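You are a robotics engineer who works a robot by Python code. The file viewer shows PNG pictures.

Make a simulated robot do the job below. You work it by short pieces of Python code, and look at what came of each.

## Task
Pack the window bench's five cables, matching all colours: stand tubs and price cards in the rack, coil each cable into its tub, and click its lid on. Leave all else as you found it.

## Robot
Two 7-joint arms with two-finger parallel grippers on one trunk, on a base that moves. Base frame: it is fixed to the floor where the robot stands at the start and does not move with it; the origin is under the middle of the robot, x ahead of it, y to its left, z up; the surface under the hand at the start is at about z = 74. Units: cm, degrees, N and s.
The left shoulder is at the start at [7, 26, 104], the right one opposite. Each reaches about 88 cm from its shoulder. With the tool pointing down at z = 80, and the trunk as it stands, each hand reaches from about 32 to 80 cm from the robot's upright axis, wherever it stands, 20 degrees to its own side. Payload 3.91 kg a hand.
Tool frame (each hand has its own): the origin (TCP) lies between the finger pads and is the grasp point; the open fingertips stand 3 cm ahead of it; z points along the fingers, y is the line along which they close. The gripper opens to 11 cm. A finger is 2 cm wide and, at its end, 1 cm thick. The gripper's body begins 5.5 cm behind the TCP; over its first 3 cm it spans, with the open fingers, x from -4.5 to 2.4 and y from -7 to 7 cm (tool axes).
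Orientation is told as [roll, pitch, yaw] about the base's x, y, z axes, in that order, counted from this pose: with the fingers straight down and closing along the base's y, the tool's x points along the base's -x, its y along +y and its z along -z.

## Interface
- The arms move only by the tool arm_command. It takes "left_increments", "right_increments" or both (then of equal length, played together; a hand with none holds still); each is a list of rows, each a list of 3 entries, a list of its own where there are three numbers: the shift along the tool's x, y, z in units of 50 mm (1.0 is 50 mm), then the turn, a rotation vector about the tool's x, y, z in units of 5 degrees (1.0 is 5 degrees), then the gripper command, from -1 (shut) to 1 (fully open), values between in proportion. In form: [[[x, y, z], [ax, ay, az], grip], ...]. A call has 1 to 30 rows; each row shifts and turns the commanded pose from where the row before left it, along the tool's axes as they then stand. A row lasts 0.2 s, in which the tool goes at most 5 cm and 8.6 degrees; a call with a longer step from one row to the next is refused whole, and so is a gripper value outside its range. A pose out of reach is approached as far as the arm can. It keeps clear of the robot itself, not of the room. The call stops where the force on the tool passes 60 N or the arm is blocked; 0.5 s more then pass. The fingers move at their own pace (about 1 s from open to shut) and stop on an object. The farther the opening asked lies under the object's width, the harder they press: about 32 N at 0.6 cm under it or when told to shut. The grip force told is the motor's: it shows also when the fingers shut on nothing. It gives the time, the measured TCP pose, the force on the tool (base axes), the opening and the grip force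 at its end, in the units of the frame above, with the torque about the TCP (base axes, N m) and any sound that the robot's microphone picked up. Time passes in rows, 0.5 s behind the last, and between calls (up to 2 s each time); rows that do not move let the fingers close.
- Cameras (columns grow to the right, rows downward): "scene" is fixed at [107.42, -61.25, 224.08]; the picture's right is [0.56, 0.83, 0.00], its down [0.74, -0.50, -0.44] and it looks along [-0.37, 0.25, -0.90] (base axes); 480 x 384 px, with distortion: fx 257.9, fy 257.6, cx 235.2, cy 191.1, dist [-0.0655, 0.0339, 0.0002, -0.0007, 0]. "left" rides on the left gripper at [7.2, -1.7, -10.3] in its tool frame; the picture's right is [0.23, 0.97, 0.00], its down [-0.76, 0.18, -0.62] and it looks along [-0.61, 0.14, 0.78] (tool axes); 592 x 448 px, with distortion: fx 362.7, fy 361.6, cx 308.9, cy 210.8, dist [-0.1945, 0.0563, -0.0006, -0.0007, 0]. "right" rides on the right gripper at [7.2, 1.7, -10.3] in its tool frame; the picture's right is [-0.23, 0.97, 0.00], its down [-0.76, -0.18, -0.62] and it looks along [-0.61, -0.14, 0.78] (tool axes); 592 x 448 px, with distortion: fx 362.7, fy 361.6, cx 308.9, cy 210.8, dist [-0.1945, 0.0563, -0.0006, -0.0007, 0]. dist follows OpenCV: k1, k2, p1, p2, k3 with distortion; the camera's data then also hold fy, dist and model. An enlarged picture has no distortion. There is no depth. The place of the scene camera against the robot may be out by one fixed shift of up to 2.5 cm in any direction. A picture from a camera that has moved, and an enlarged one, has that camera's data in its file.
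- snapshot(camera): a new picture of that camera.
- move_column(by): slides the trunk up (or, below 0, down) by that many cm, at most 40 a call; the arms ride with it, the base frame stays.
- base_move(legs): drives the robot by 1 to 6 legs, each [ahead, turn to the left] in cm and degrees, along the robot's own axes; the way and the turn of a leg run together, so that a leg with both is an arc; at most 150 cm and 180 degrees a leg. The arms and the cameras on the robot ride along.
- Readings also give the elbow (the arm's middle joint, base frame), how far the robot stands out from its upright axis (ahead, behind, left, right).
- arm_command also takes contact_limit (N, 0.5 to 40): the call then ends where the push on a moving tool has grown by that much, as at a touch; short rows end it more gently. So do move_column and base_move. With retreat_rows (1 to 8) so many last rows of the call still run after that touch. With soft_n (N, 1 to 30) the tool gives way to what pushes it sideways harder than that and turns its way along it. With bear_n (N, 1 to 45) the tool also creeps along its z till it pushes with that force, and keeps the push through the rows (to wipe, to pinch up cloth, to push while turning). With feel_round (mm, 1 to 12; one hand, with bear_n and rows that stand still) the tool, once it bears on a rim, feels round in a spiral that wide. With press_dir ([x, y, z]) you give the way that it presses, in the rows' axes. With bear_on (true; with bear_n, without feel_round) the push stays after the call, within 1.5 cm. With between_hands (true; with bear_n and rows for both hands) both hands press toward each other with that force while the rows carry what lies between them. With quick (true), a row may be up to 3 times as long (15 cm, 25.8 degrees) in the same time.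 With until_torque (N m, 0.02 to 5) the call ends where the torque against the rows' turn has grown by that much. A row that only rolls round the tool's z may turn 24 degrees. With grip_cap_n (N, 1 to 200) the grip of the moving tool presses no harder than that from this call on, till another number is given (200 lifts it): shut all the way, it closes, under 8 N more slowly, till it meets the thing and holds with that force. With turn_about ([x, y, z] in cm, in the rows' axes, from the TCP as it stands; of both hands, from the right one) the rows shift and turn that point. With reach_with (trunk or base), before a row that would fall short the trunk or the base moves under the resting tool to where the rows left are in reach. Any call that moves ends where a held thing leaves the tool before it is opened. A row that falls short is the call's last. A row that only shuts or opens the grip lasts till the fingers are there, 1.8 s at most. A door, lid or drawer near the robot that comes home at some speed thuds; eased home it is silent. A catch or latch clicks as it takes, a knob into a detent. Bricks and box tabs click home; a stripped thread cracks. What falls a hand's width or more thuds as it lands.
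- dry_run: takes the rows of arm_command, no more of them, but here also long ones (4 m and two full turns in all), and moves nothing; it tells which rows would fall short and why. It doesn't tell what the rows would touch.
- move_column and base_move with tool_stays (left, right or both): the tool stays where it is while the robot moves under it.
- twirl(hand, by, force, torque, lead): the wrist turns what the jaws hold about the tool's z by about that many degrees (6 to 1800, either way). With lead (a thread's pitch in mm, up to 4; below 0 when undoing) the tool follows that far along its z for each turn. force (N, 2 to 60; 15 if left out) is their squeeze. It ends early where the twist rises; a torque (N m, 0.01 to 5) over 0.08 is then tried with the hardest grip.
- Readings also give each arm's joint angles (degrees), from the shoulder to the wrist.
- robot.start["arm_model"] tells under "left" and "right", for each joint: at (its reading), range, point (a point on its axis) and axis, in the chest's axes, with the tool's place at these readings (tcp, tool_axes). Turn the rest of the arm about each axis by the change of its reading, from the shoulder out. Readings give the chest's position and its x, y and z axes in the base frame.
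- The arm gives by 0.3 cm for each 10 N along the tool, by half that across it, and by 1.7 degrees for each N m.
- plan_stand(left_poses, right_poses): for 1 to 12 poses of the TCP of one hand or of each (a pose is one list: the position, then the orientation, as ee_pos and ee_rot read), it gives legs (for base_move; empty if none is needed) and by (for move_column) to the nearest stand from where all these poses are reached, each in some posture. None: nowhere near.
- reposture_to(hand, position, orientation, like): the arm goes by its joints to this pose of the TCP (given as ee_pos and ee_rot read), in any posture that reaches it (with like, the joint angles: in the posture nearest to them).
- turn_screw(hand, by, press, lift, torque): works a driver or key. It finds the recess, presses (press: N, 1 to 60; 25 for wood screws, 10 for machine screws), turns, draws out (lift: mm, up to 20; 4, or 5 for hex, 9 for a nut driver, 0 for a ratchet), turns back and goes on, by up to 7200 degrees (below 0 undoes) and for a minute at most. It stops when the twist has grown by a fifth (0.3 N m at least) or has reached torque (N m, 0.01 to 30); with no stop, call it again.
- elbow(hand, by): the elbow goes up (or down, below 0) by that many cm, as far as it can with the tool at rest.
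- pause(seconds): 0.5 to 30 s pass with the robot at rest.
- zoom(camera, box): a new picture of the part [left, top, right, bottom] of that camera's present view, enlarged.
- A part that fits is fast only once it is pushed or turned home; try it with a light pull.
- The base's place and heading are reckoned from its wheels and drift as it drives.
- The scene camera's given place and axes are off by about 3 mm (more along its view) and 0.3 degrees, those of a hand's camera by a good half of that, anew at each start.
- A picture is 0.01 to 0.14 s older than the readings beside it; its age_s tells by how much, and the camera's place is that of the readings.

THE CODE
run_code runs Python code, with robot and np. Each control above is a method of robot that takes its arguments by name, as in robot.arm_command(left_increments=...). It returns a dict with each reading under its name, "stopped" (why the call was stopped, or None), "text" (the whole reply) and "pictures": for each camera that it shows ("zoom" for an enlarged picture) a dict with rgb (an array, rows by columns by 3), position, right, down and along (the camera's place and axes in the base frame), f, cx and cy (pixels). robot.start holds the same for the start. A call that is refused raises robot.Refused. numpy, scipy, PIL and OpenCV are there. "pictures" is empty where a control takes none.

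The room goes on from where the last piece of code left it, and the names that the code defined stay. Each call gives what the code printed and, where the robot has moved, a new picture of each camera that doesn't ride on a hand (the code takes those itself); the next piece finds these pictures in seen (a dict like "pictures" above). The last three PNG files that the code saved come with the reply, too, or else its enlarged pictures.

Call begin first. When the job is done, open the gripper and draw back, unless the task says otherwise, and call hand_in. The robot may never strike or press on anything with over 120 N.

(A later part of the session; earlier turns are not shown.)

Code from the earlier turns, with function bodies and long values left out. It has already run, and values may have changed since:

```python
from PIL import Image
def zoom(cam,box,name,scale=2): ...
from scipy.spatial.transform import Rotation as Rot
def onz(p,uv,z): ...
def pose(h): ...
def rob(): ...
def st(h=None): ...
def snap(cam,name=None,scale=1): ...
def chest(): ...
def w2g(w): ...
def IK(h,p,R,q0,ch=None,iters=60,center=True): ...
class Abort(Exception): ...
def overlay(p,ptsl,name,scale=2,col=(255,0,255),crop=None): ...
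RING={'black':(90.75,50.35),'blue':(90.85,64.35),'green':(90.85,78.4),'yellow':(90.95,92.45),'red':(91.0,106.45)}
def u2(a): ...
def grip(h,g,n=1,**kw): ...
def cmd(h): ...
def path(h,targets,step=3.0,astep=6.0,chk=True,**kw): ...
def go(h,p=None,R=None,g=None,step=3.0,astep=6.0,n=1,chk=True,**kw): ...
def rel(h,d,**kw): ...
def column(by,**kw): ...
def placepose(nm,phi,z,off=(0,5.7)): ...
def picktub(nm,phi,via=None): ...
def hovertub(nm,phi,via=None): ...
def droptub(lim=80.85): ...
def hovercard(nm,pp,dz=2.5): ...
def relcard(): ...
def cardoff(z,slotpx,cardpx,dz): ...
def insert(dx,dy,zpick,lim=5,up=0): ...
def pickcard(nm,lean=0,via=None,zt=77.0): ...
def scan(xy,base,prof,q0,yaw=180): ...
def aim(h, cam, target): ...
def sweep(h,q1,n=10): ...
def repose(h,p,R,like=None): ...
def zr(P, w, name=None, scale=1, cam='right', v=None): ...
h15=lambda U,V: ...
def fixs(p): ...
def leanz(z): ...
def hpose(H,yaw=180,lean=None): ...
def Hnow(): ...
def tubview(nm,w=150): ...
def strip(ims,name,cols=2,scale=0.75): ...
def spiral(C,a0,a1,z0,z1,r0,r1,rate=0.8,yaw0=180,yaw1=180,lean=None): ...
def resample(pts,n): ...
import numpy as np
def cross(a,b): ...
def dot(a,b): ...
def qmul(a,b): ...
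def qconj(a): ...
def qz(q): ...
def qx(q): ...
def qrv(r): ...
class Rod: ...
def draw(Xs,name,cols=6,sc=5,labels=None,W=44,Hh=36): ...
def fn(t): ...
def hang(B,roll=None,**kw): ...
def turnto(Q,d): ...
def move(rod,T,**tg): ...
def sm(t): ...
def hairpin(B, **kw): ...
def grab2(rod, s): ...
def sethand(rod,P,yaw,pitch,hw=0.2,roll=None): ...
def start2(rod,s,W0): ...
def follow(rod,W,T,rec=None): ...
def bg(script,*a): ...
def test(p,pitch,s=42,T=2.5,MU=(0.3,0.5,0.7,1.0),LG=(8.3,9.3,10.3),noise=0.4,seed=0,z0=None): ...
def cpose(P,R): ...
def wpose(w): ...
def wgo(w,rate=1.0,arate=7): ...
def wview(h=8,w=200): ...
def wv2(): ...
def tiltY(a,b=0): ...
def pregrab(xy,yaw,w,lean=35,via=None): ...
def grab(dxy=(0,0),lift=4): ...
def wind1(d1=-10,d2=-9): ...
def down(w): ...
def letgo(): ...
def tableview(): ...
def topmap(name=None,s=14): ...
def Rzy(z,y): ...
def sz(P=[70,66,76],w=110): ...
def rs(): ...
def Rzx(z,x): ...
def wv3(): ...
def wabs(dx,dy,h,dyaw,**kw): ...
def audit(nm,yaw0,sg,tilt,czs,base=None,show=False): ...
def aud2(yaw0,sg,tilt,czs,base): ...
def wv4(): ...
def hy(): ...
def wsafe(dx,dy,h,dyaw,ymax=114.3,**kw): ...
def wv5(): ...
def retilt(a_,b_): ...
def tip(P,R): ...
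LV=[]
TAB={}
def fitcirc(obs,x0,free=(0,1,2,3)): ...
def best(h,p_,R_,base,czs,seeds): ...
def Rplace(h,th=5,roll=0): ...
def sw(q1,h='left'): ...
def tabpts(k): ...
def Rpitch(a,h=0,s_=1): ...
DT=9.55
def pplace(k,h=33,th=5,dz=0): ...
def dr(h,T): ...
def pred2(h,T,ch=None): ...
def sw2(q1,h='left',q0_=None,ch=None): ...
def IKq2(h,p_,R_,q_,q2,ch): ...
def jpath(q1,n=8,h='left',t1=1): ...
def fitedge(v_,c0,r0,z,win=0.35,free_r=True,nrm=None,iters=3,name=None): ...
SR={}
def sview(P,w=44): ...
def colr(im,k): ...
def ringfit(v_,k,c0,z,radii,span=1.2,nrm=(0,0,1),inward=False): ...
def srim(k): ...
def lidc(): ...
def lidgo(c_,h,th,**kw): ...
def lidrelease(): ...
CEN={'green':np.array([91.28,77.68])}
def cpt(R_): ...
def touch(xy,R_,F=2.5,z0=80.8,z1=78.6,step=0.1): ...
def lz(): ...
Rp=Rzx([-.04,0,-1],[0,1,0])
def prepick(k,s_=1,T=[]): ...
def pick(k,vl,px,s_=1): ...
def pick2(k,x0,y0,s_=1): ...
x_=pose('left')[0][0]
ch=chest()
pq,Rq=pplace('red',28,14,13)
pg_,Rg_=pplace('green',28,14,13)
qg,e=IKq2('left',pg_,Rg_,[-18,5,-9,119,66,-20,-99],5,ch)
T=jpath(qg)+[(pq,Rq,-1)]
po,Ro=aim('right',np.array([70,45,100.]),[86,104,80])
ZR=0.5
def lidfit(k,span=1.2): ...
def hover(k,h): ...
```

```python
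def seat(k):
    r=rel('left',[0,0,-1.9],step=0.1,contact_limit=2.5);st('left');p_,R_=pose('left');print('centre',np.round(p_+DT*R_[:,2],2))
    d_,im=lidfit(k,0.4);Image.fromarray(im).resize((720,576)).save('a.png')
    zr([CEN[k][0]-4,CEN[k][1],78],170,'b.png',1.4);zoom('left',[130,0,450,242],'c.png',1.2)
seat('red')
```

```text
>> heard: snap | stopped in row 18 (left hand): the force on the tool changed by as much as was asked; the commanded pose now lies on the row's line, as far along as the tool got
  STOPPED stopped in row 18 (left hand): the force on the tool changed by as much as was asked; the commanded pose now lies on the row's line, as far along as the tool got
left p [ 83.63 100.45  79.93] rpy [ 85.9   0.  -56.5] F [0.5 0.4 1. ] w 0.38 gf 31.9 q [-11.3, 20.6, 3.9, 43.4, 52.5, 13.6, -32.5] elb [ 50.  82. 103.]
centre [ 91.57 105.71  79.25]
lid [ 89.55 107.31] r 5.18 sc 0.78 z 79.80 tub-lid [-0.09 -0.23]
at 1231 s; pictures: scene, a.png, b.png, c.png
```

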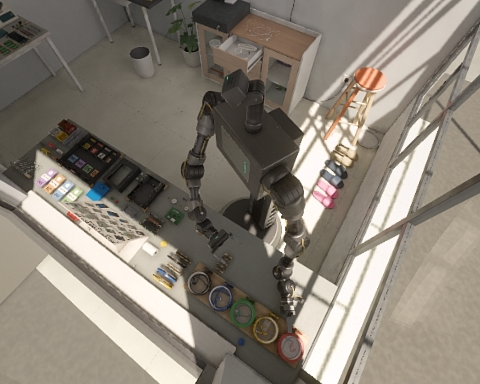

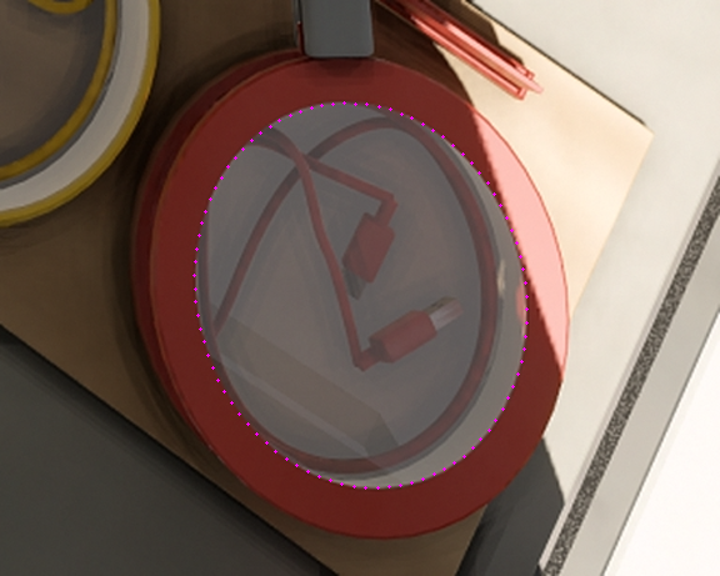

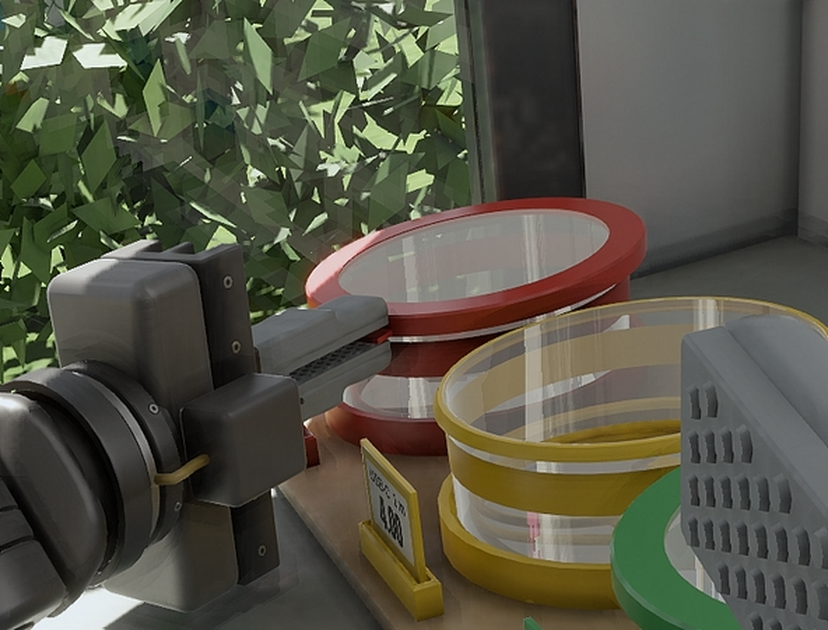

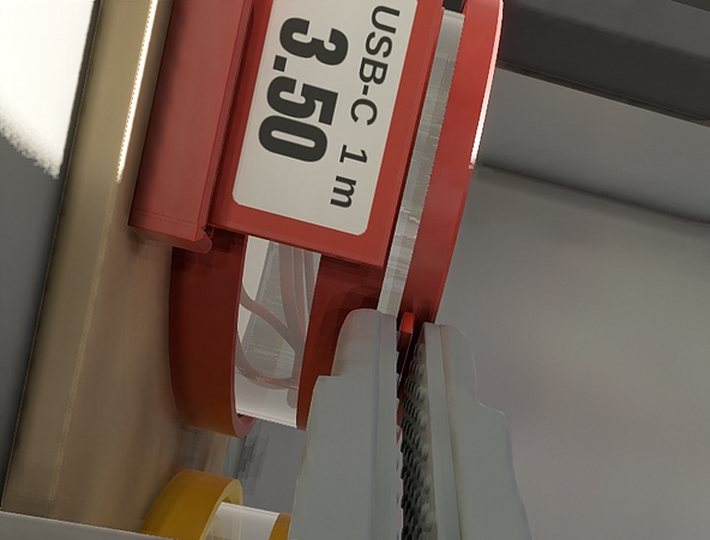

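```python
def lz(): return robot.zoom(camera='left',box=[130,0,450,242])['pictures']['zoom']['rgb']
def finish(k,h):
    P_=[CEN[k][0]-2,CEN[k][1],78]
    grip('left',w2g(1.6),n=3);p_,R_=cmd('left');go('left',p_-0.2*R_[:,2],n=2);vr_=snap('right');ims=[zr(P_,110,v=vr_)['rgb'],lz()]
    rel('left',[0,0,1.0],step=0.15,contact_limit=4);ims+=[zr(P_,110,v=vr_)['rgb'],lz()]
    rel('left',[0,0,-1.0],step=0.15,contact_limit=4);p_,R_=cmd('left');go('left',p_-2.3*R_[:,2],step=0.4,contact_limit=4);rel('left',[0,0,7],step=1.2)
    strip(ims,'a.png',2,1.0)
    s_=np.sign(h);Rq=Rpitch(42,25*s_,s_)
    T=[(np.r_[CEN[k]-6.5*u2(h),92.],Rpitch(62,30*s_,s_),-1),(np.r_[CEN[k],84]-Rq@cpt(Rq),Rq,-1)]
    t=dr('left',T);print(t)
    if 'every row' not in t[1]: raise Abort(t[1])
    path('left',T,step=1.5,astep=5,chk=False);st('left')
    touch(CEN[k],Rq,z0=81);touch(CEN[k],Rq,25,z0=80.5);touch(CEN[k],Rq,z0=80.7);rel('left',[0,0,6],step=1.2)
    zr(P_,110,'b.png',1.4,v=vr_)
finish('red',33.5)
```

```text
(7, 'every row is in reach')
left p [ 90.84 105.26  87.02] rpy [ 42.1  -0.2 -65. ] F [0.9 0.7 1. ] w 0.02 gf 24.1 q [-30.7, 51.2, 16.7, 77.1, -14.6, -29.1, -9.5] elb [ 52.  99. 117.]
  >> stopped in row 12 (left hand): the force on the tool changed by as much as was asked; the commanded pose now lies on the row's line, as far along as the tool got
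  STOPPED stopped in row 12 (left hand): the force on the tool changed by as much as was asked; the commanded pose now lies on the row's line, as far along as the tool got
touch [ 91.8 105.8] limit 2.5 z 80.16 F [0.  0.3 1.9]
touch [ 91.8 105.8] limit 25 z 80.04 F [-3.3  1.8 22. ]
  >> stopped in row 4 (left hand): the force on the tool changed by as much as was asked; the commanded pose now lies on the row's line, as far along as the tool got
  STOPPED stopped in row 4 (left hand): the force on the tool changed by as much as was asked; the commanded pose now lies on the row's line, as far along as the tool got
touch [ 91.8 105.8] limit 2.5 z 80.16 F [ 0.1 -0.5  5.1]
at 1255 s; pictures: scene, a.png, b.png
```

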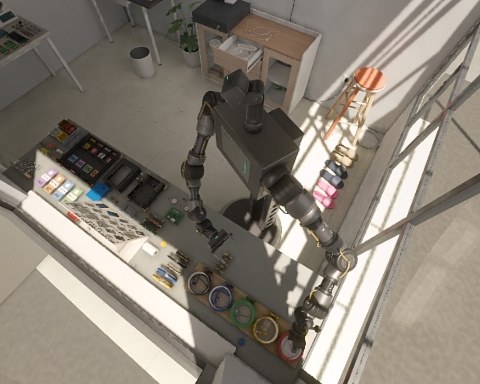

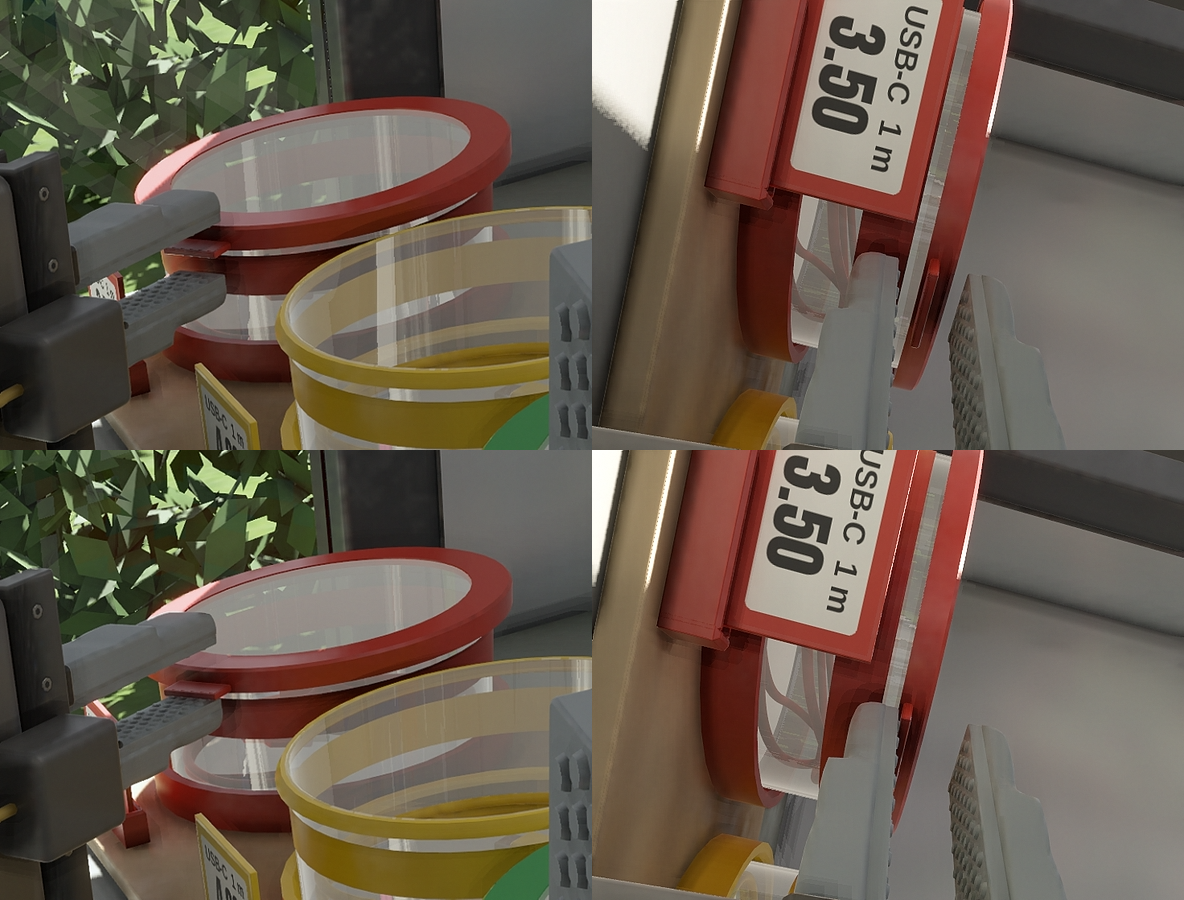

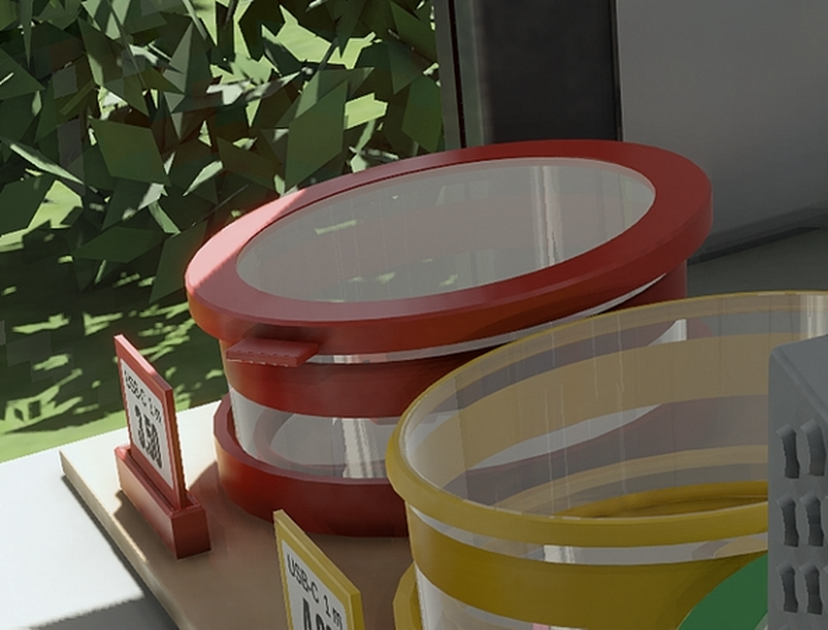

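```python
def rview():
    po,Ro=aim('right',np.array([54,18,104.]),[92,38,85]);go('right',po,Ro,step=2.5)
rview()
T=[(*pplace('red',28,14,13),w2g(2.2)),(*pplace('green',28,14,13),w2g(2.2))];print(dr('left',T))
path('left',T,step=2,astep=6);st('left')
T=jpath(IK('left',np.array([94,50,98.]),Rpitch(14),np.array([30,0,-10,80,0,-105,-50.]),center=False)[0])
print(dr('left',T+[(TAB['yellow']+[0,0,6.2],Rp,0),(TAB['yellow']+[0,0,2],Rp,0)]))
```

```text
(11, 'every row is in reach')
left p [82.9  73.44 96.22] rpy [ 75.3  -0.1 -62.2] F [0.4 0.  0.5] w 2.22 gf 0.0 q [-18.9, 4.7, -8.9, 115.2, 64.0, -18.7, -94.7] elb [ 41.  74. 101.]
(21, 'left hand would fall short: row 20, 21 (row 20: the arm is stretched; short by 0.5 cm and 0.0 degrees; the last pose is in reach with the trunk moved by -5.0 cm; with reach_with the robot looks for a place from which the rows are in reach)')
at 1262 s; pictures: scene
```

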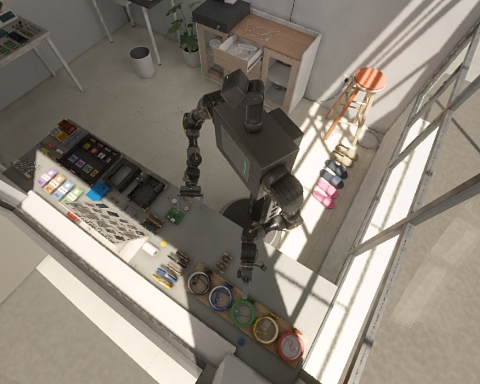

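```python
path('left',T,step=1.8,astep=6,chk=False);go('left',[99,42,96],Rpitch(3),step=1.5);column(-9,tool_stays='both');st('left')
vr=snap('right')
overlay(vr,[np.array([[X_,y_,77.] for y_ in np.arange(20,70,2.)]) for X_ in(106.5,112,118)],'a.png',scale=2,crop=(0,0,592,260));
```

```text
>> left hand out of reach, approached as far as the arm can: row 1
left p [99.08 41.84 95.96] rpy [  2.9   0.  -89.9] F [ 0.3 -0.4  0.7] w 2.22 gf 0.1 q [41.9, 1.2, -10.6, 74.2, 16.0, -113.8, -72.3] elb [ 73.  57. 104.]
at 1271 s; pictures: scene, a.png
```

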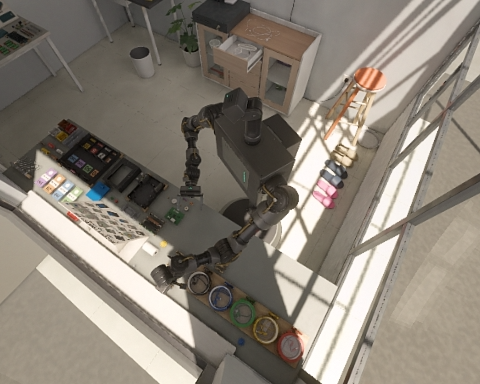

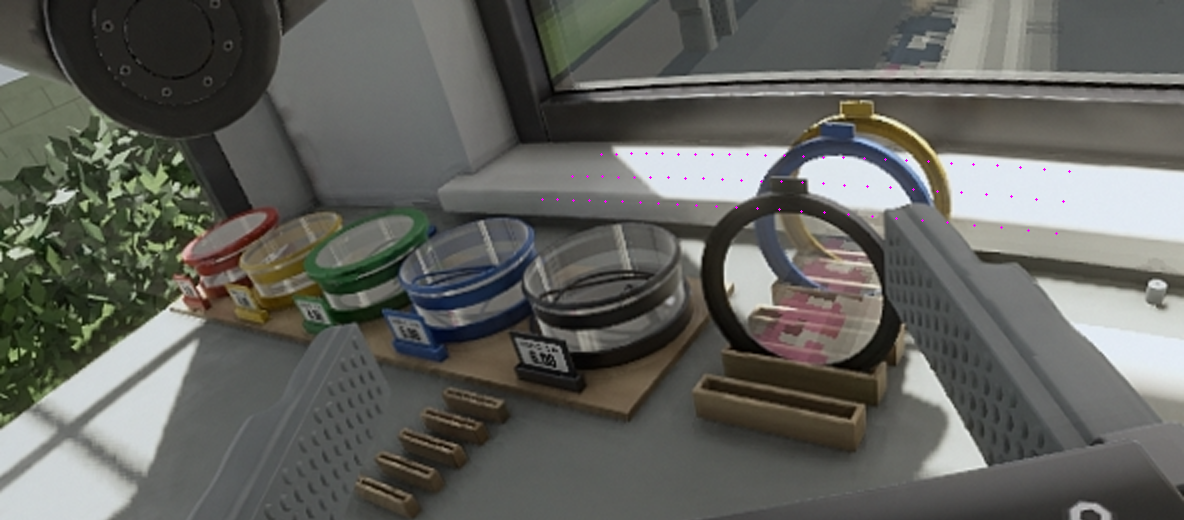

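```python
vl=prepick('yellow',1,[(np.array([101.5,36,94.]),Rpitch(0),w2g(2.2))])
```

```text
(4, 'every row is in reach')
left p [101.22  33.21  91.23] rpy [ -2.5  -0.2 -90.3] F [-1.2 -1.  -0.2] w 2.22 gf 0.0 q [56.4, -8.1, -4.4, 35.0, 12.6, -93.8, -68.8] elb [ 76.  49. 112.]
at 1273 s; pictures: scene, a.png
```

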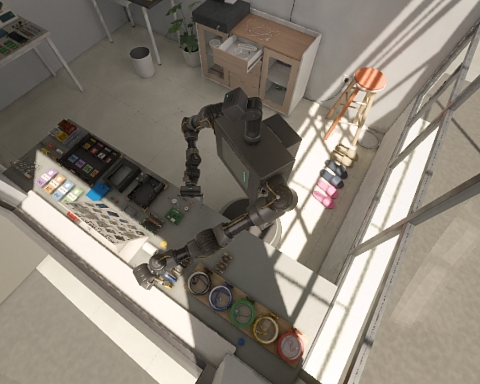

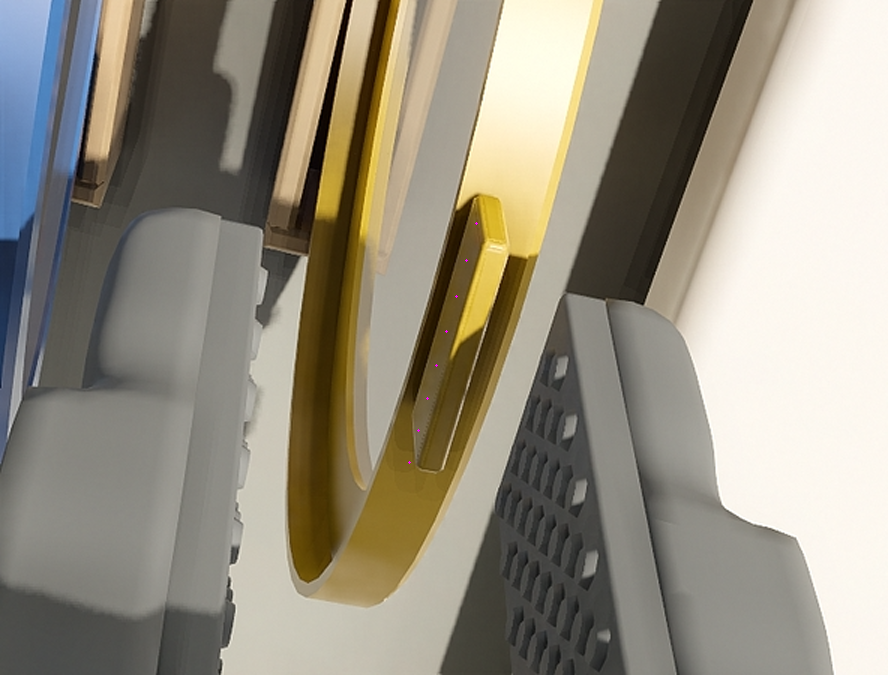

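```python
def pick3(k,vl,px,s_=1):
    Rp=Rzx([-.04,0,-1],[0,s_,0]);tp=onz(vl,np.array(px)/1.5,TAB[k][2]);m=tp.mean(0);print('tab',np.round(tp,2))
    go('left',[m[0]-0.03,m[1],91.3],Rp,w2g(1.2),step=0.5,n=4);st('left')
    pick2(k,m[0]-0.05,m[1],s_)
pick3('yellow',vl,[(496,246),(431,468)])
```

```text
tab [[101.76  34.01  87.74]
 [101.75  31.95  87.74]]
left p [101.6   32.97  91.26] rpy [ -2.5  -0.3 -90.3] F [ 0.7 -0.5  0. ] w 1.19 gf 0.1 q [58.0, -8.2, -3.7, 31.6, 11.9, -91.9, -68.3] elb [ 76.  49. 114.]
  >> stopped in row 8 (left hand): the force on the tool changed by as much as was asked; the commanded pose now lies on the row's line, as far along as the tool got
  STOPPED stopped in row 8 (left hand): the force on the tool changed by as much as was asked; the commanded pose now lies on the row's line, as far along as the tool got
left p [101.61  32.94  90.04] rpy [ -2.4  -0.3 -89.9] F [-0.8 -1.3  1.3] w 0.59 gf 0.0 q [58.8, -8.3, -2.9, 27.9, 11.1, -88.9, -67.4] elb [ 76.  49. 114.]
left p [101.5   33.04  90.11] rpy [ -2.5  -0.1 -89.8] F [-0.2  0.2  0.1] w 0.14 gf 32.6 q [58.6, -8.2, -3.0, 28.4, 11.2, -89.3, -67.5] elb [ 76.  49. 114.]
left p [101.71  32.88  94.  ] rpy [ -2.4  -0.3 -89.8] F [0.6 0.3 0.1] w 0.12 gf 32.3 q [57.9, -7.9, -5.0, 37.2, 12.5, -97.5, -67.9] elb [ 76.  49. 113.]
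at 1282 s; pictures: scene, a.png, b.png
```

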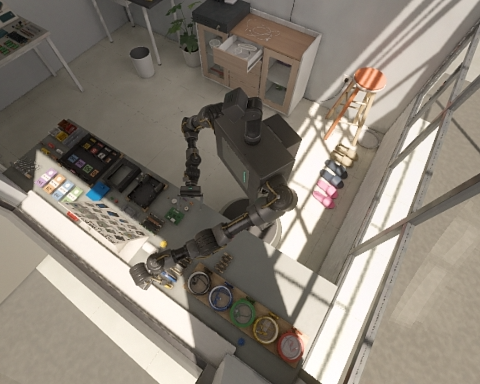

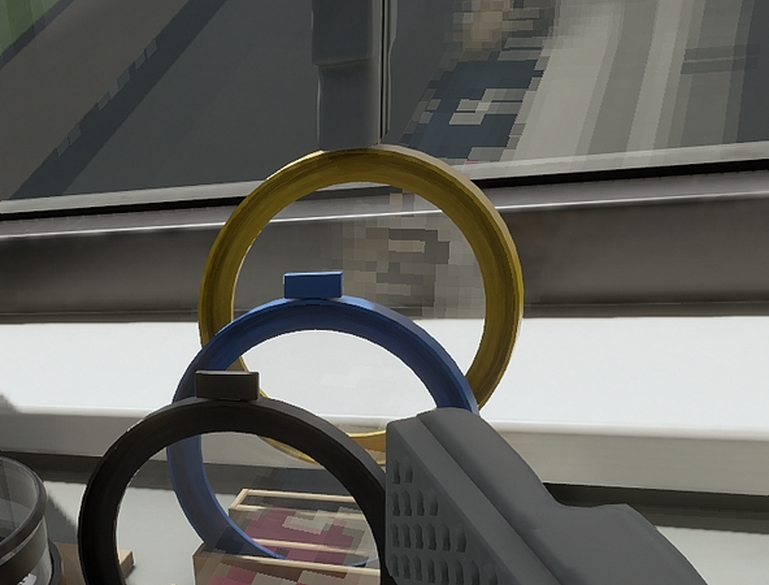

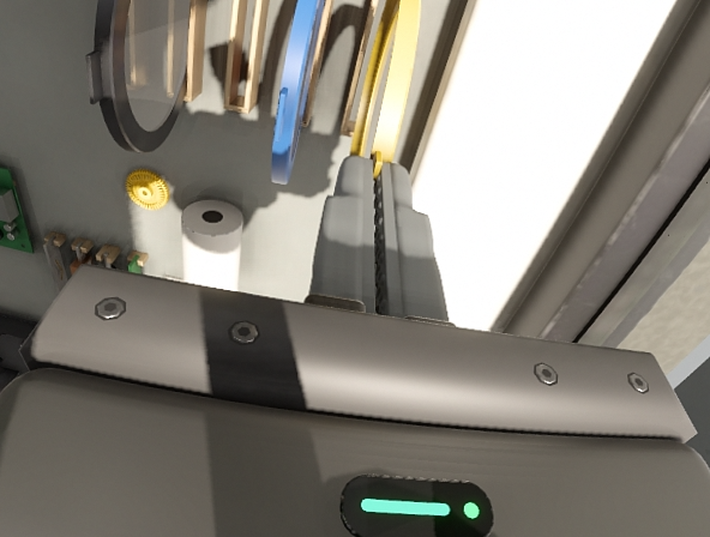

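```python
zoom('left',[250,80,390,186],'a.png',1.2)
column(9);st('left')
T=[(np.array([100.5,46,103.]),Rpitch(14),-1),(np.array([91,57,105.]),Rpitch(40),-1)];print(dr('left',T))
path('left',T,step=1.3,astep=4);st('left');zoom('left',[250,80,390,186],'b.png',1.2);
```

```text
left p [101.65  32.95 103.05] rpy [ -2.6  -0.2 -89.7] F [-0.3 -0.4 -0.3] w 0.12 gf 32.8 q [57.9, -7.9, -4.9, 37.1, 12.6, -97.4, -68.0] elb [ 76.  49. 122.]
(7, 'every row is in reach')
left p [ 91.34  57.11 105.06] rpy [ 40.4   0.1 -90.1] F [ 0.1  0.2 -0.1] w 0.12 gf 31.7 q [10.7, 32.2, -25.1, 123.8, 14.2, -94.6, -48.2] elb [ 64.  82. 108.]
at 1289 s; pictures: scene, a.png, b.png
```

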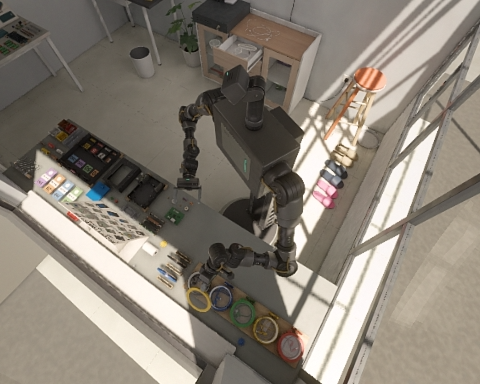

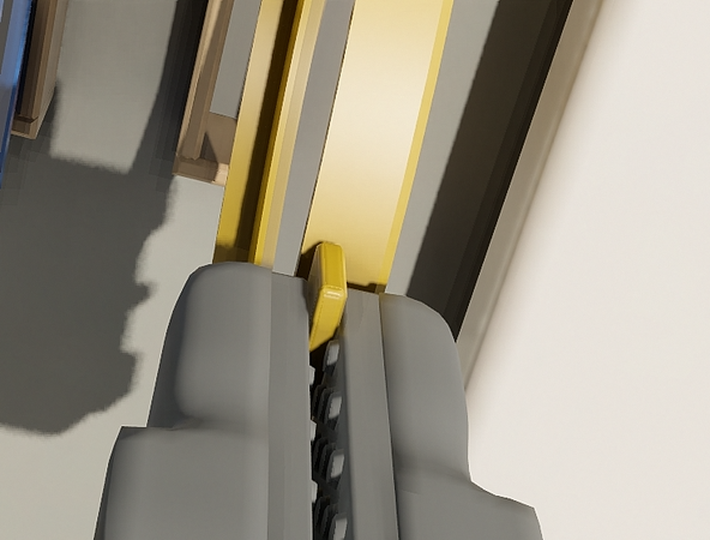

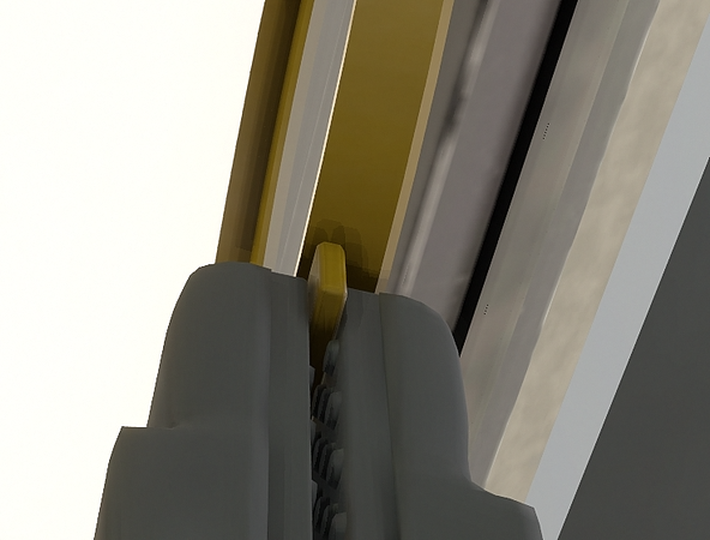

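```python
ch=chest();qg,e=IKq2('left',pg_,Rg_,[-18,5,-9,119,66,-20,-99],5,ch);T=jpath(qg);print(dr('left',T))
path('left',T,step=1.5,astep=5,chk=False);go('left',*pplace('yellow',28,14,13),step=1.5);st('left')
po,Ro=aim('right',np.array([71,36,98.]),[86,90,80]);go('right',po,Ro,step=2.5)
hover('yellow',33.5)
```

```text
(11, 'every row is in reach')
left p [83.44 87.76 96.35] rpy [ 76.3   0.1 -62.5] F [ 0.5 -0.1  0.1] w 0.12 gf 31.8 q [-30.0, 25.5, -4.1, 108.1, 59.0, -24.6, -66.2] elb [ 42.  89. 108.]
left p [83.55 86.61 83.35] rpy [ 86.1   0.3 -56.8] F [ 0.2  0.  -0.2] w 0.12 gf 32.5 q [-12.9, 12.4, -5.0, 63.7, 62.3, 4.7, -49.5] elb [ 46.  77. 103.]
lid [90.26 93.48] r 5.16 sc 0.76 z 83.25 tub-lid [-0.36 -0.37]
lid [89.9  93.13] r 5.16 sc 0.78 z 81.40 tub-lid [ 0.01 -0.01]
left p [83.4  86.33 81.52] rpy [ 86.    0.2 -56.8] F [-0.6 -0.3 -0.5] w 0.12 gf 32.2 q [-10.5, 10.7, -4.1, 56.9, 62.1, 8.4, -46.5] elb [ 47.  76. 102.]
at 1304 s; pictures: scene, a.png, b.png, c.png
```

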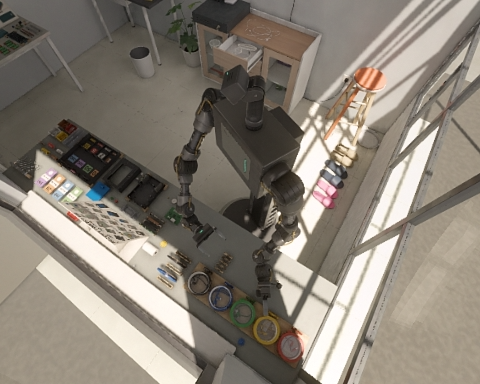

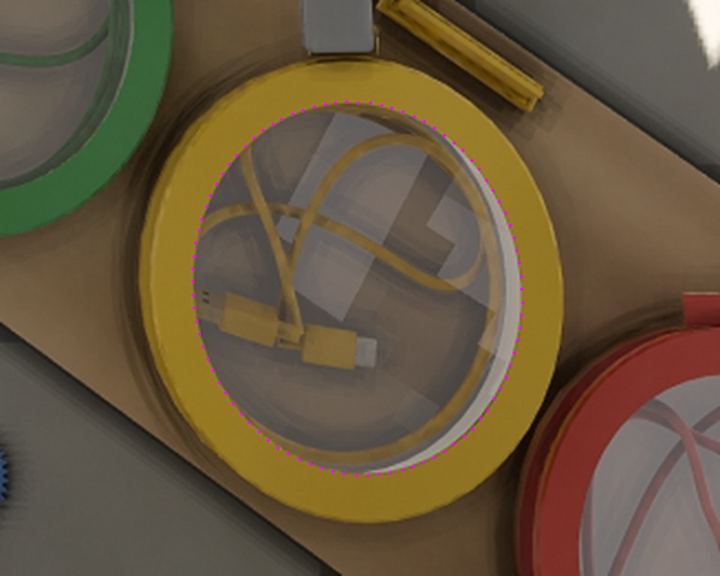

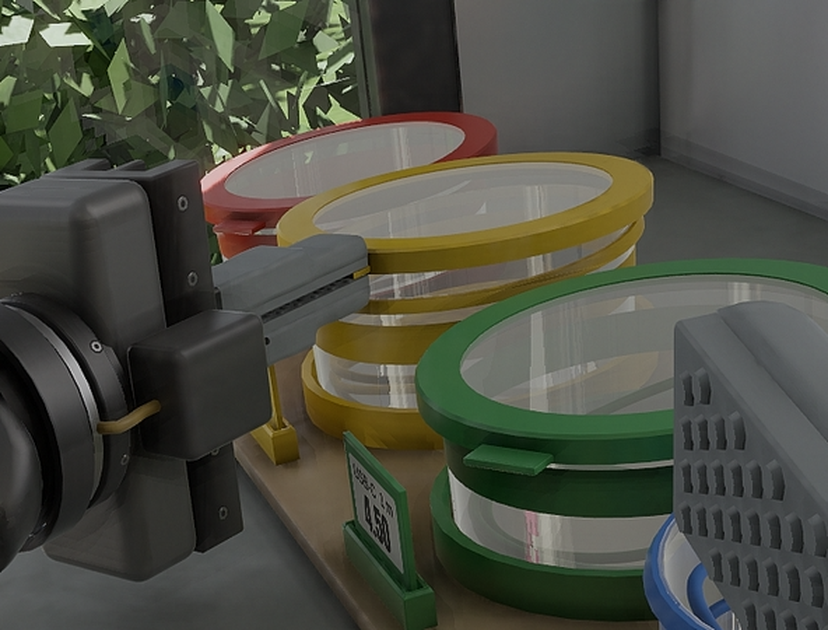

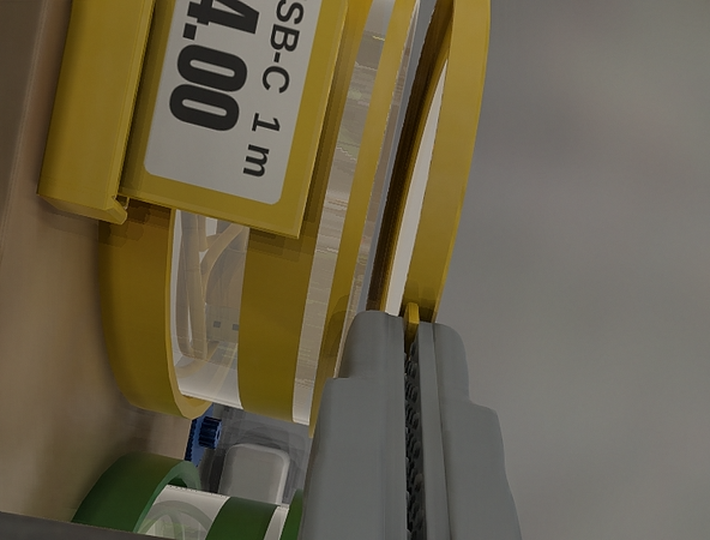

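```python
seat('yellow')
```

```text
>> heard: snap | stopped in row 19 (left hand): the force on the tool changed by as much as was asked; the commanded pose now lies on the row's line, as far along as the tool got
  STOPPED stopped in row 19 (left hand): the force on the tool changed by as much as was asked; the commanded pose now lies on the row's line, as far along as the tool got
left p [83.45 86.28 80.09] rpy [ 86.4   0.2 -56.8] F [0.2 0.2 1.8] w 0.13 gf 31.8 q [-7.3, 9.4, -2.3, 48.8, 61.7, 13.1, -43.2] elb [ 49.  74. 102.]
centre [91.42 91.5  79.49]
lid [89.98 93.18] r 5.19 sc 0.74 z 80.04 tub-lid [-0.08 -0.06]
at 1308 s; pictures: scene, a.png, b.png, c.png
```

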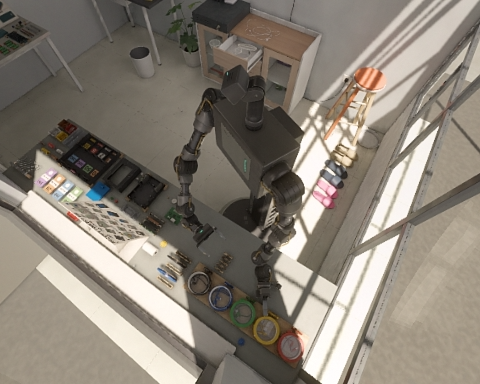

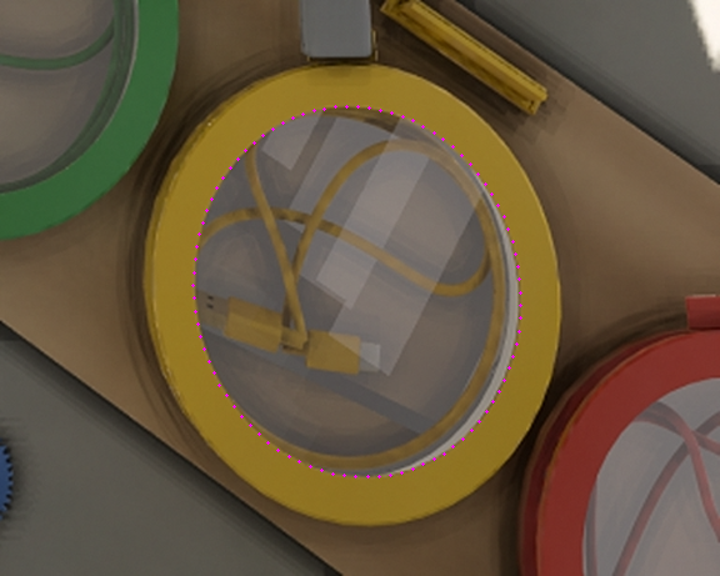

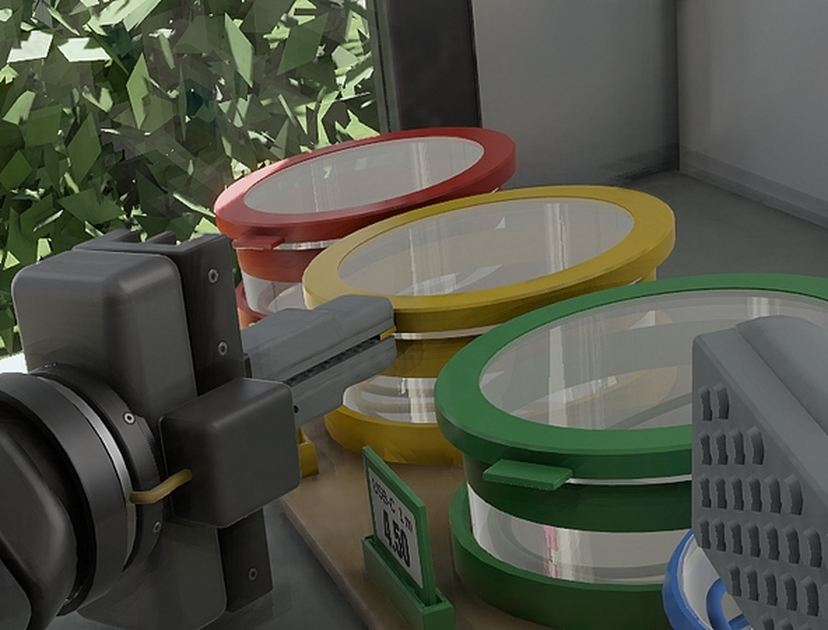

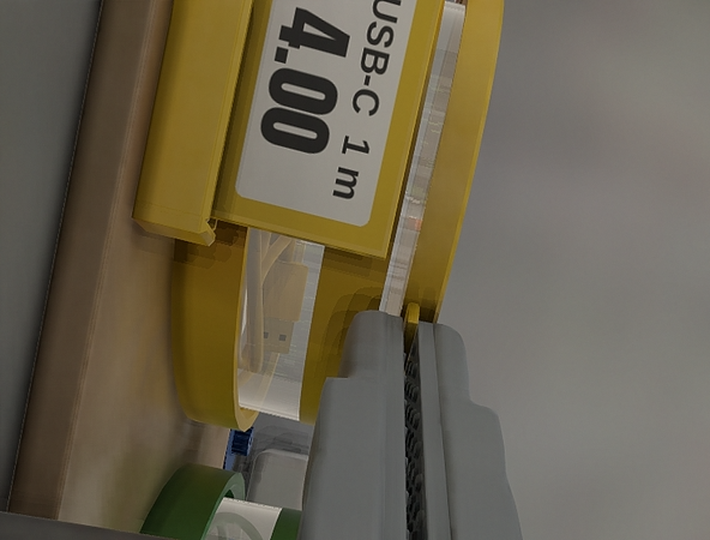

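```python
CEN['yellow']=np.array([91.35,91.5]);finish('yellow',33.5)
```

```text
(7, 'every row is in reach')
left p [90.14 91.01 87.09] rpy [ 42.   -0.2 -64.8] F [ 0.7 -0.4 -0.5] w 0.0 gf 22.4 q [-21.9, 33.7, 15.0, 93.1, -4.2, -49.5, -29.7] elb [ 49.  91. 110.]
  >> stopped in row 11 (left hand): the force on the tool changed by as much as was asked; the commanded pose now lies on the row's line, as far along as the tool got
  STOPPED stopped in row 11 (left hand): the force on the tool changed by as much as was asked; the commanded pose now lies on the row's line, as far along as the tool got
touch [91.4 91.5] limit 2.5 z 80.14 F [ 1.1 -0.8  0.4]
touch [91.4 91.5] limit 25 z 79.85 F [-2.2  1.  22.5]
  >> stopped in row 4 (left hand): the force on the tool changed by as much as was asked; the commanded pose now lies on the row's line, as far along as the tool got
  STOPPED stopped in row 4 (left hand): the force on the tool changed by as much as was asked; the commanded pose now lies on the row's line, as far along as the tool got
touch [91.4 91.5] limit 2.5 z 80.16 F [ 0.8 -0.3  4.3]
at 1332 s; pictures: scene, a.png, b.png
```

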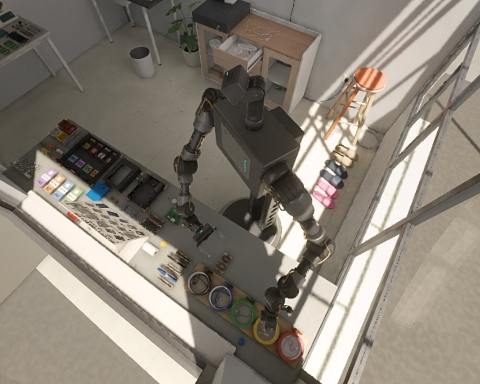

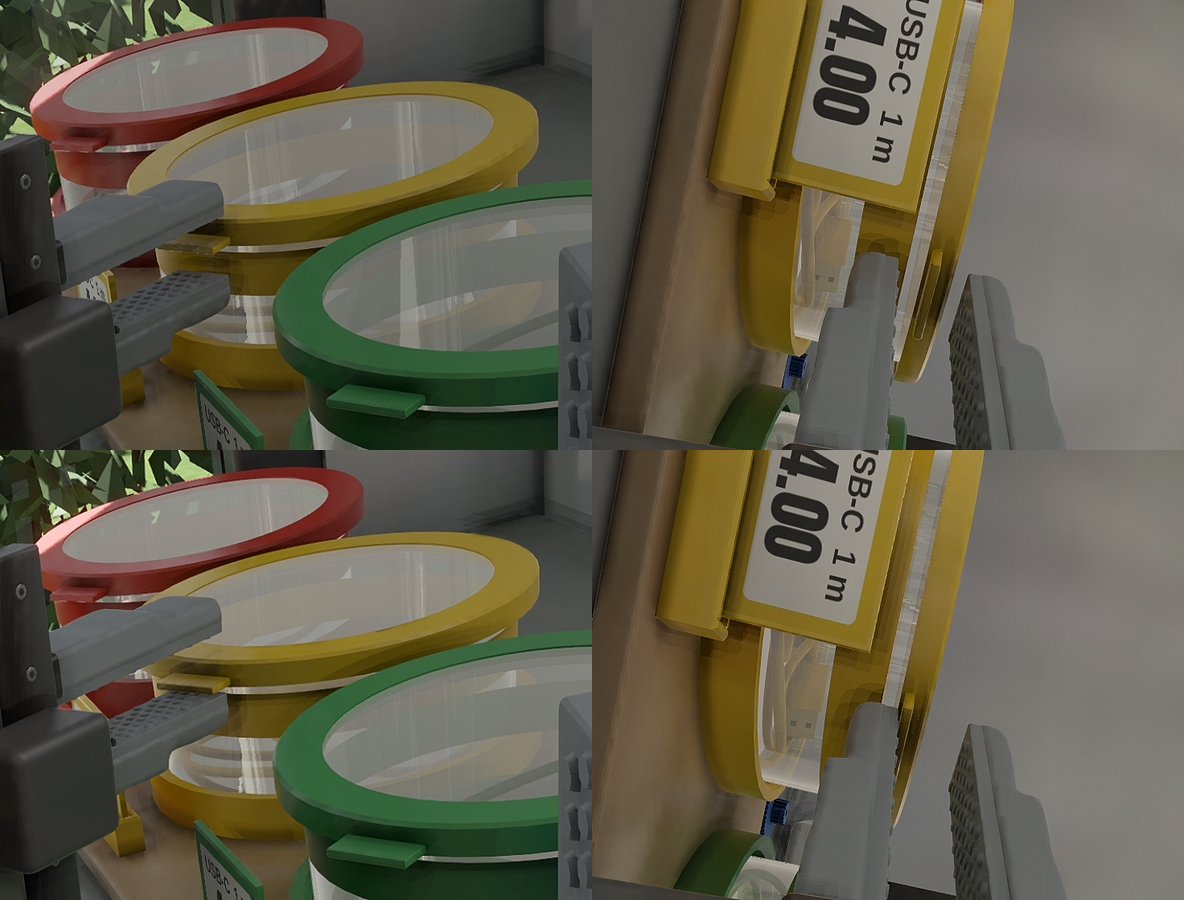

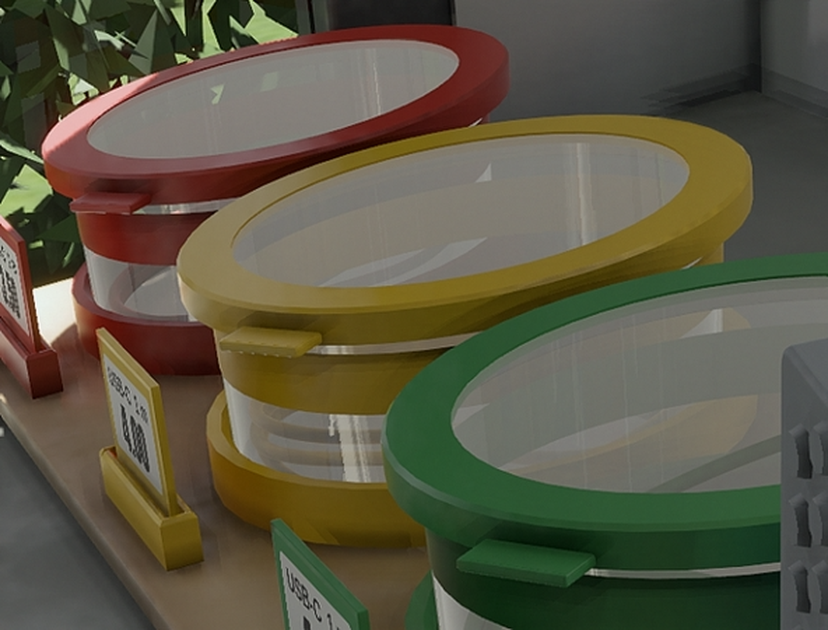

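```python
print('poster foot',np.round(onz(LV[3],np.array([(828,333),(420,135),(345,218)])/2,73.9),1),'roll',np.round(onz(LV[3],np.array([(668,447)])/2,73.8),1))
rview()
go('left',*pplace('green',28,14,13),w2g(2.2),step=2);st('left')
Rm=Rzx([-.04,0,-1],[0,-1,0])
def Rroll(R_,a_): return R_@Rot.from_euler('z',a_,degrees=True).as_matrix()
qb=IK('left',np.array([94,50,98.]),Rpitch(16,0,-1),np.array([25,5,-10,90,20,-100,110.]),center=False);print(np.round(qb[0]),qb[1:]);sw2(qb[0])
T=jpath(qb[0],n=12);print(dr('left',T));pred2('left',T[::2]+[(TAB['blue']+[0,0,6.2],Rm,0),(TAB['blue']+[0,0,2],Rm,0)])
```

```text
poster foot [[8.590e+01 8.600e+00 7.390e+01]
 [1.040e+02 1.000e-01 7.390e+01]
 [1.051e+02 8.600e+00 7.390e+01]] roll [[91.3 19.1 73.8]]
left p [83.27 73.61 96.17] rpy [ 75.3   0.1 -62.4] F [ 0.4  0.5 -0.2] w 2.18 gf 0.1 q [-18.0, 9.0, -14.1, 110.9, 68.9, -18.7, -89.9] elb [ 42.  77. 103.]
[  21.   10.  -13.   97.   18. -103.  109.] (np.float64(2.4868995751603507e-14), np.float64(11.836994843659042))
  tcp [83. 73. 96.] lid c [91. 78. 94.] lid zmin 91.4 Xmax 98 hand zmin 91.4 elb [ 42.  76. 103.]
  tcp [87. 69. 95.] lid c [95. 72. 91.] lid zmin 86.8 Xmax 101 hand zmin 90.4 elb [ 45.  75. 102.]
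  tcp [89. 65. 94.] lid c [97. 67. 89.] lid zmin 82.9 Xmax 104 hand zmin 89.0 elb [ 48.  74. 102.]
  tcp [91. 61. 93.] lid c [99. 62. 87.] lid zmin 80.8 Xmax 105 hand zmin 90.0 elb [ 51.  73. 102.]
  tcp [93. 57. 93.] lid c [99. 57. 86.] lid zmin 80.1 Xmax 106 hand zmin 92.3 elb [ 54.  71. 102.]
  tcp [94. 54. 94.] lid c [99. 54. 86.] lid zmin 79.8 Xmax 105 hand zmin 94.4 elb [ 57.  70. 103.]
  tcp [94. 52. 95.] lid c [99. 52. 86.] lid zmin 80.4 Xmax 104 hand zmin 95.9 elb [ 60.  69. 103.]
  tcp [94. 51. 96.] lid c [98. 50. 87.] lid zmin 81.1 Xmax 102 hand zmin 98.5 elb [ 62.  68. 104.]
  tcp [94. 50. 98.] lid c [97. 50. 89.] lid zmin 82.5 Xmax 99 hand zmin 101.6 elb [ 65.  66. 106.]
(27, 'every row is in reach')
   [-15.   8. -13. 110.  64. -25. -74.] 0.0 20 [ 44.  75. 102.]
   [ -9.   6.  -9. 108.  52. -38. -42.] 0.0 29 [ 47.  72. 102.]
   [ -2.  -0.  -3. 106.  42. -51. -16.] 0.0 23 [ 49.  67. 102.]
   [  6.  -9.   6. 103.  43. -61.  -3.] 0.0 14 [ 52.  60. 103.]
   [ 18. -12.   5.  96.  70. -70.  -3.] 0.0 11 [ 58.  55. 105.]
   [ 39. -23.  35.  90.  84. -52. -18.] 6.2 0 [ 65.  46. 114.]
   [ 66. -14.  17.   3.  48. -62.  77.] 0.0 1 [ 76.  46. 127.]
   [ 60. -12.   5.   8.  25. -68.  99.] 0.0 6 [ 75.  47. 123.]
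at 1337 s; pictures: scene
```

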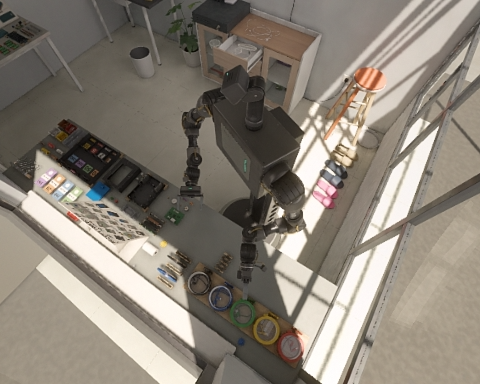

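```python
repose('left',np.array([94,50,98.]),Rpitch(16,0,-1),like=qb[0])
column(-6,tool_stays='both');st('left')
vl=prepick('blue',-1,[(np.array([97.5,39,95.]),Rpitch(2,0,-1),w2g(2.2))])
```

```text
left p [94.02 49.99 98.03] rpy [-16.    0.3  90. ] F [0.1 0.4 0.2] w 2.18 gf 0.1 q [21.0, 9.9, -14.6, 96.9, 22.3, -103.1, 105.9] elb [ 65.  67. 106.]
left p [93.98 50.   98.05] rpy [-16.    0.3  89.9] F [-0.3  0.3  0.3] w 2.18 gf 0.2 q [24.8, 11.5, -14.8, 102.9, 19.4, -112.5, 108.8] elb [ 67.  66. 101.]
(6, 'every row is in reach')
left p [97.38 33.05 91.41] rpy [ 1.9 -0.2 90. ] F [0.  0.1 0.1] w 2.18 gf 0.0 q [47.7, -8.9, -9.4, 46.0, 18.8, -96.5, 109.2] elb [ 72.  50. 111.]
at 1347 s; pictures: scene, a.png
```

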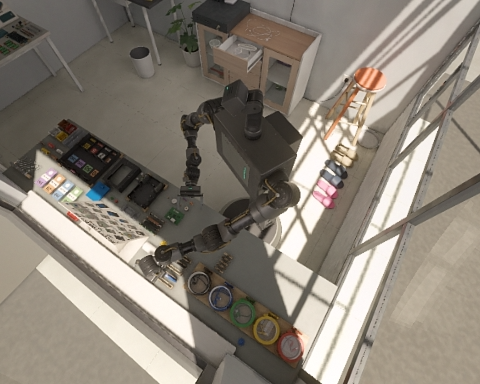

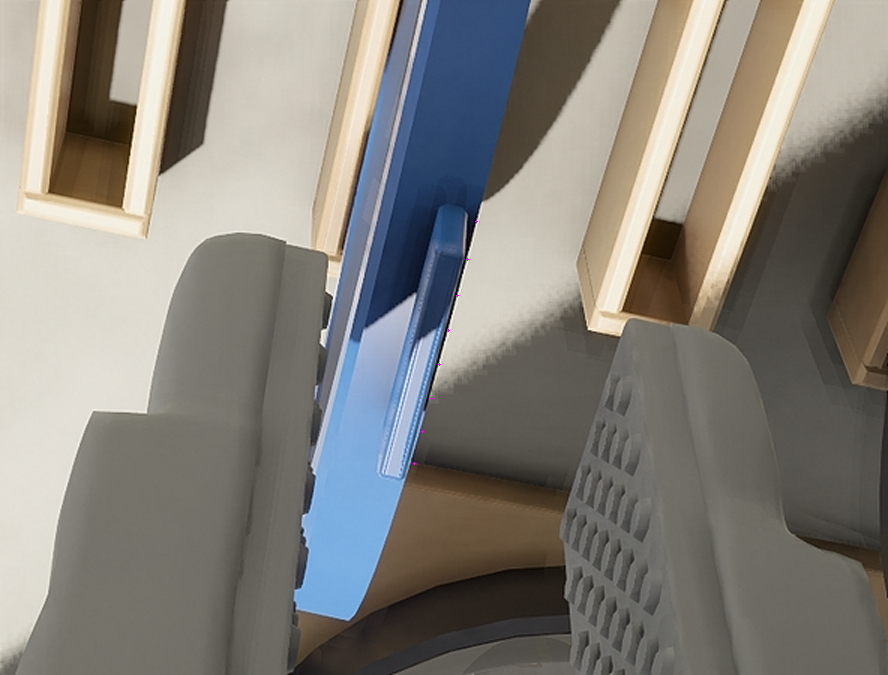

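```python
pick3('blue',vl,[(448,252),(392,476)],-1);zoom('left',[250,80,390,186],'c.png',1.1);
```

```text
tab [[97.57 32.31 87.72]
 [97.57 34.39 87.72]]
left p [97.47 33.35 91.16] rpy [ 2.5  0.  90. ] F [ 0.3 -0.7  0.1] w 1.21 gf 0.1 q [47.8, -8.7, -8.6, 45.7, 18.5, -96.4, 108.7] elb [ 72.  50. 111.]
  >> stopped in row 6 (left hand): the force on the tool changed by as much as was asked; the commanded pose now lies on the row's line, as far along as the tool got
  STOPPED stopped in row 6 (left hand): the force on the tool changed by as much as was asked; the commanded pose now lies on the row's line, as far along as the tool got
left p [97.55 33.32 90.04] rpy [ 2.4  0.1 90. ] F [-0.3 -0.3  1.6] w 0.58 gf 0.1 q [47.8, -8.8, -7.7, 44.0, 16.1, -94.6, 110.6] elb [ 72.  50. 111.]
left p [97.48 33.39 90.03] rpy [ 2.6  0.  89.9] F [-1.5 -0.8  1.4] w 0.13 gf 31.7 q [47.6, -8.8, -7.6, 44.4, 16.1, -94.9, 110.4] elb [ 73.  50. 111.]
left p [97.56 33.49 93.95] rpy [ 2.4  0.1 89.9] F [-0.1 -0.4 -0.6] w 0.12 gf 31.9 q [47.9, -7.9, -10.0, 51.2, 17.7, -102.1, 110.0] elb [ 73.  50. 111.]
at 1354 s; pictures: scene, a.png, b.png, c.png
```

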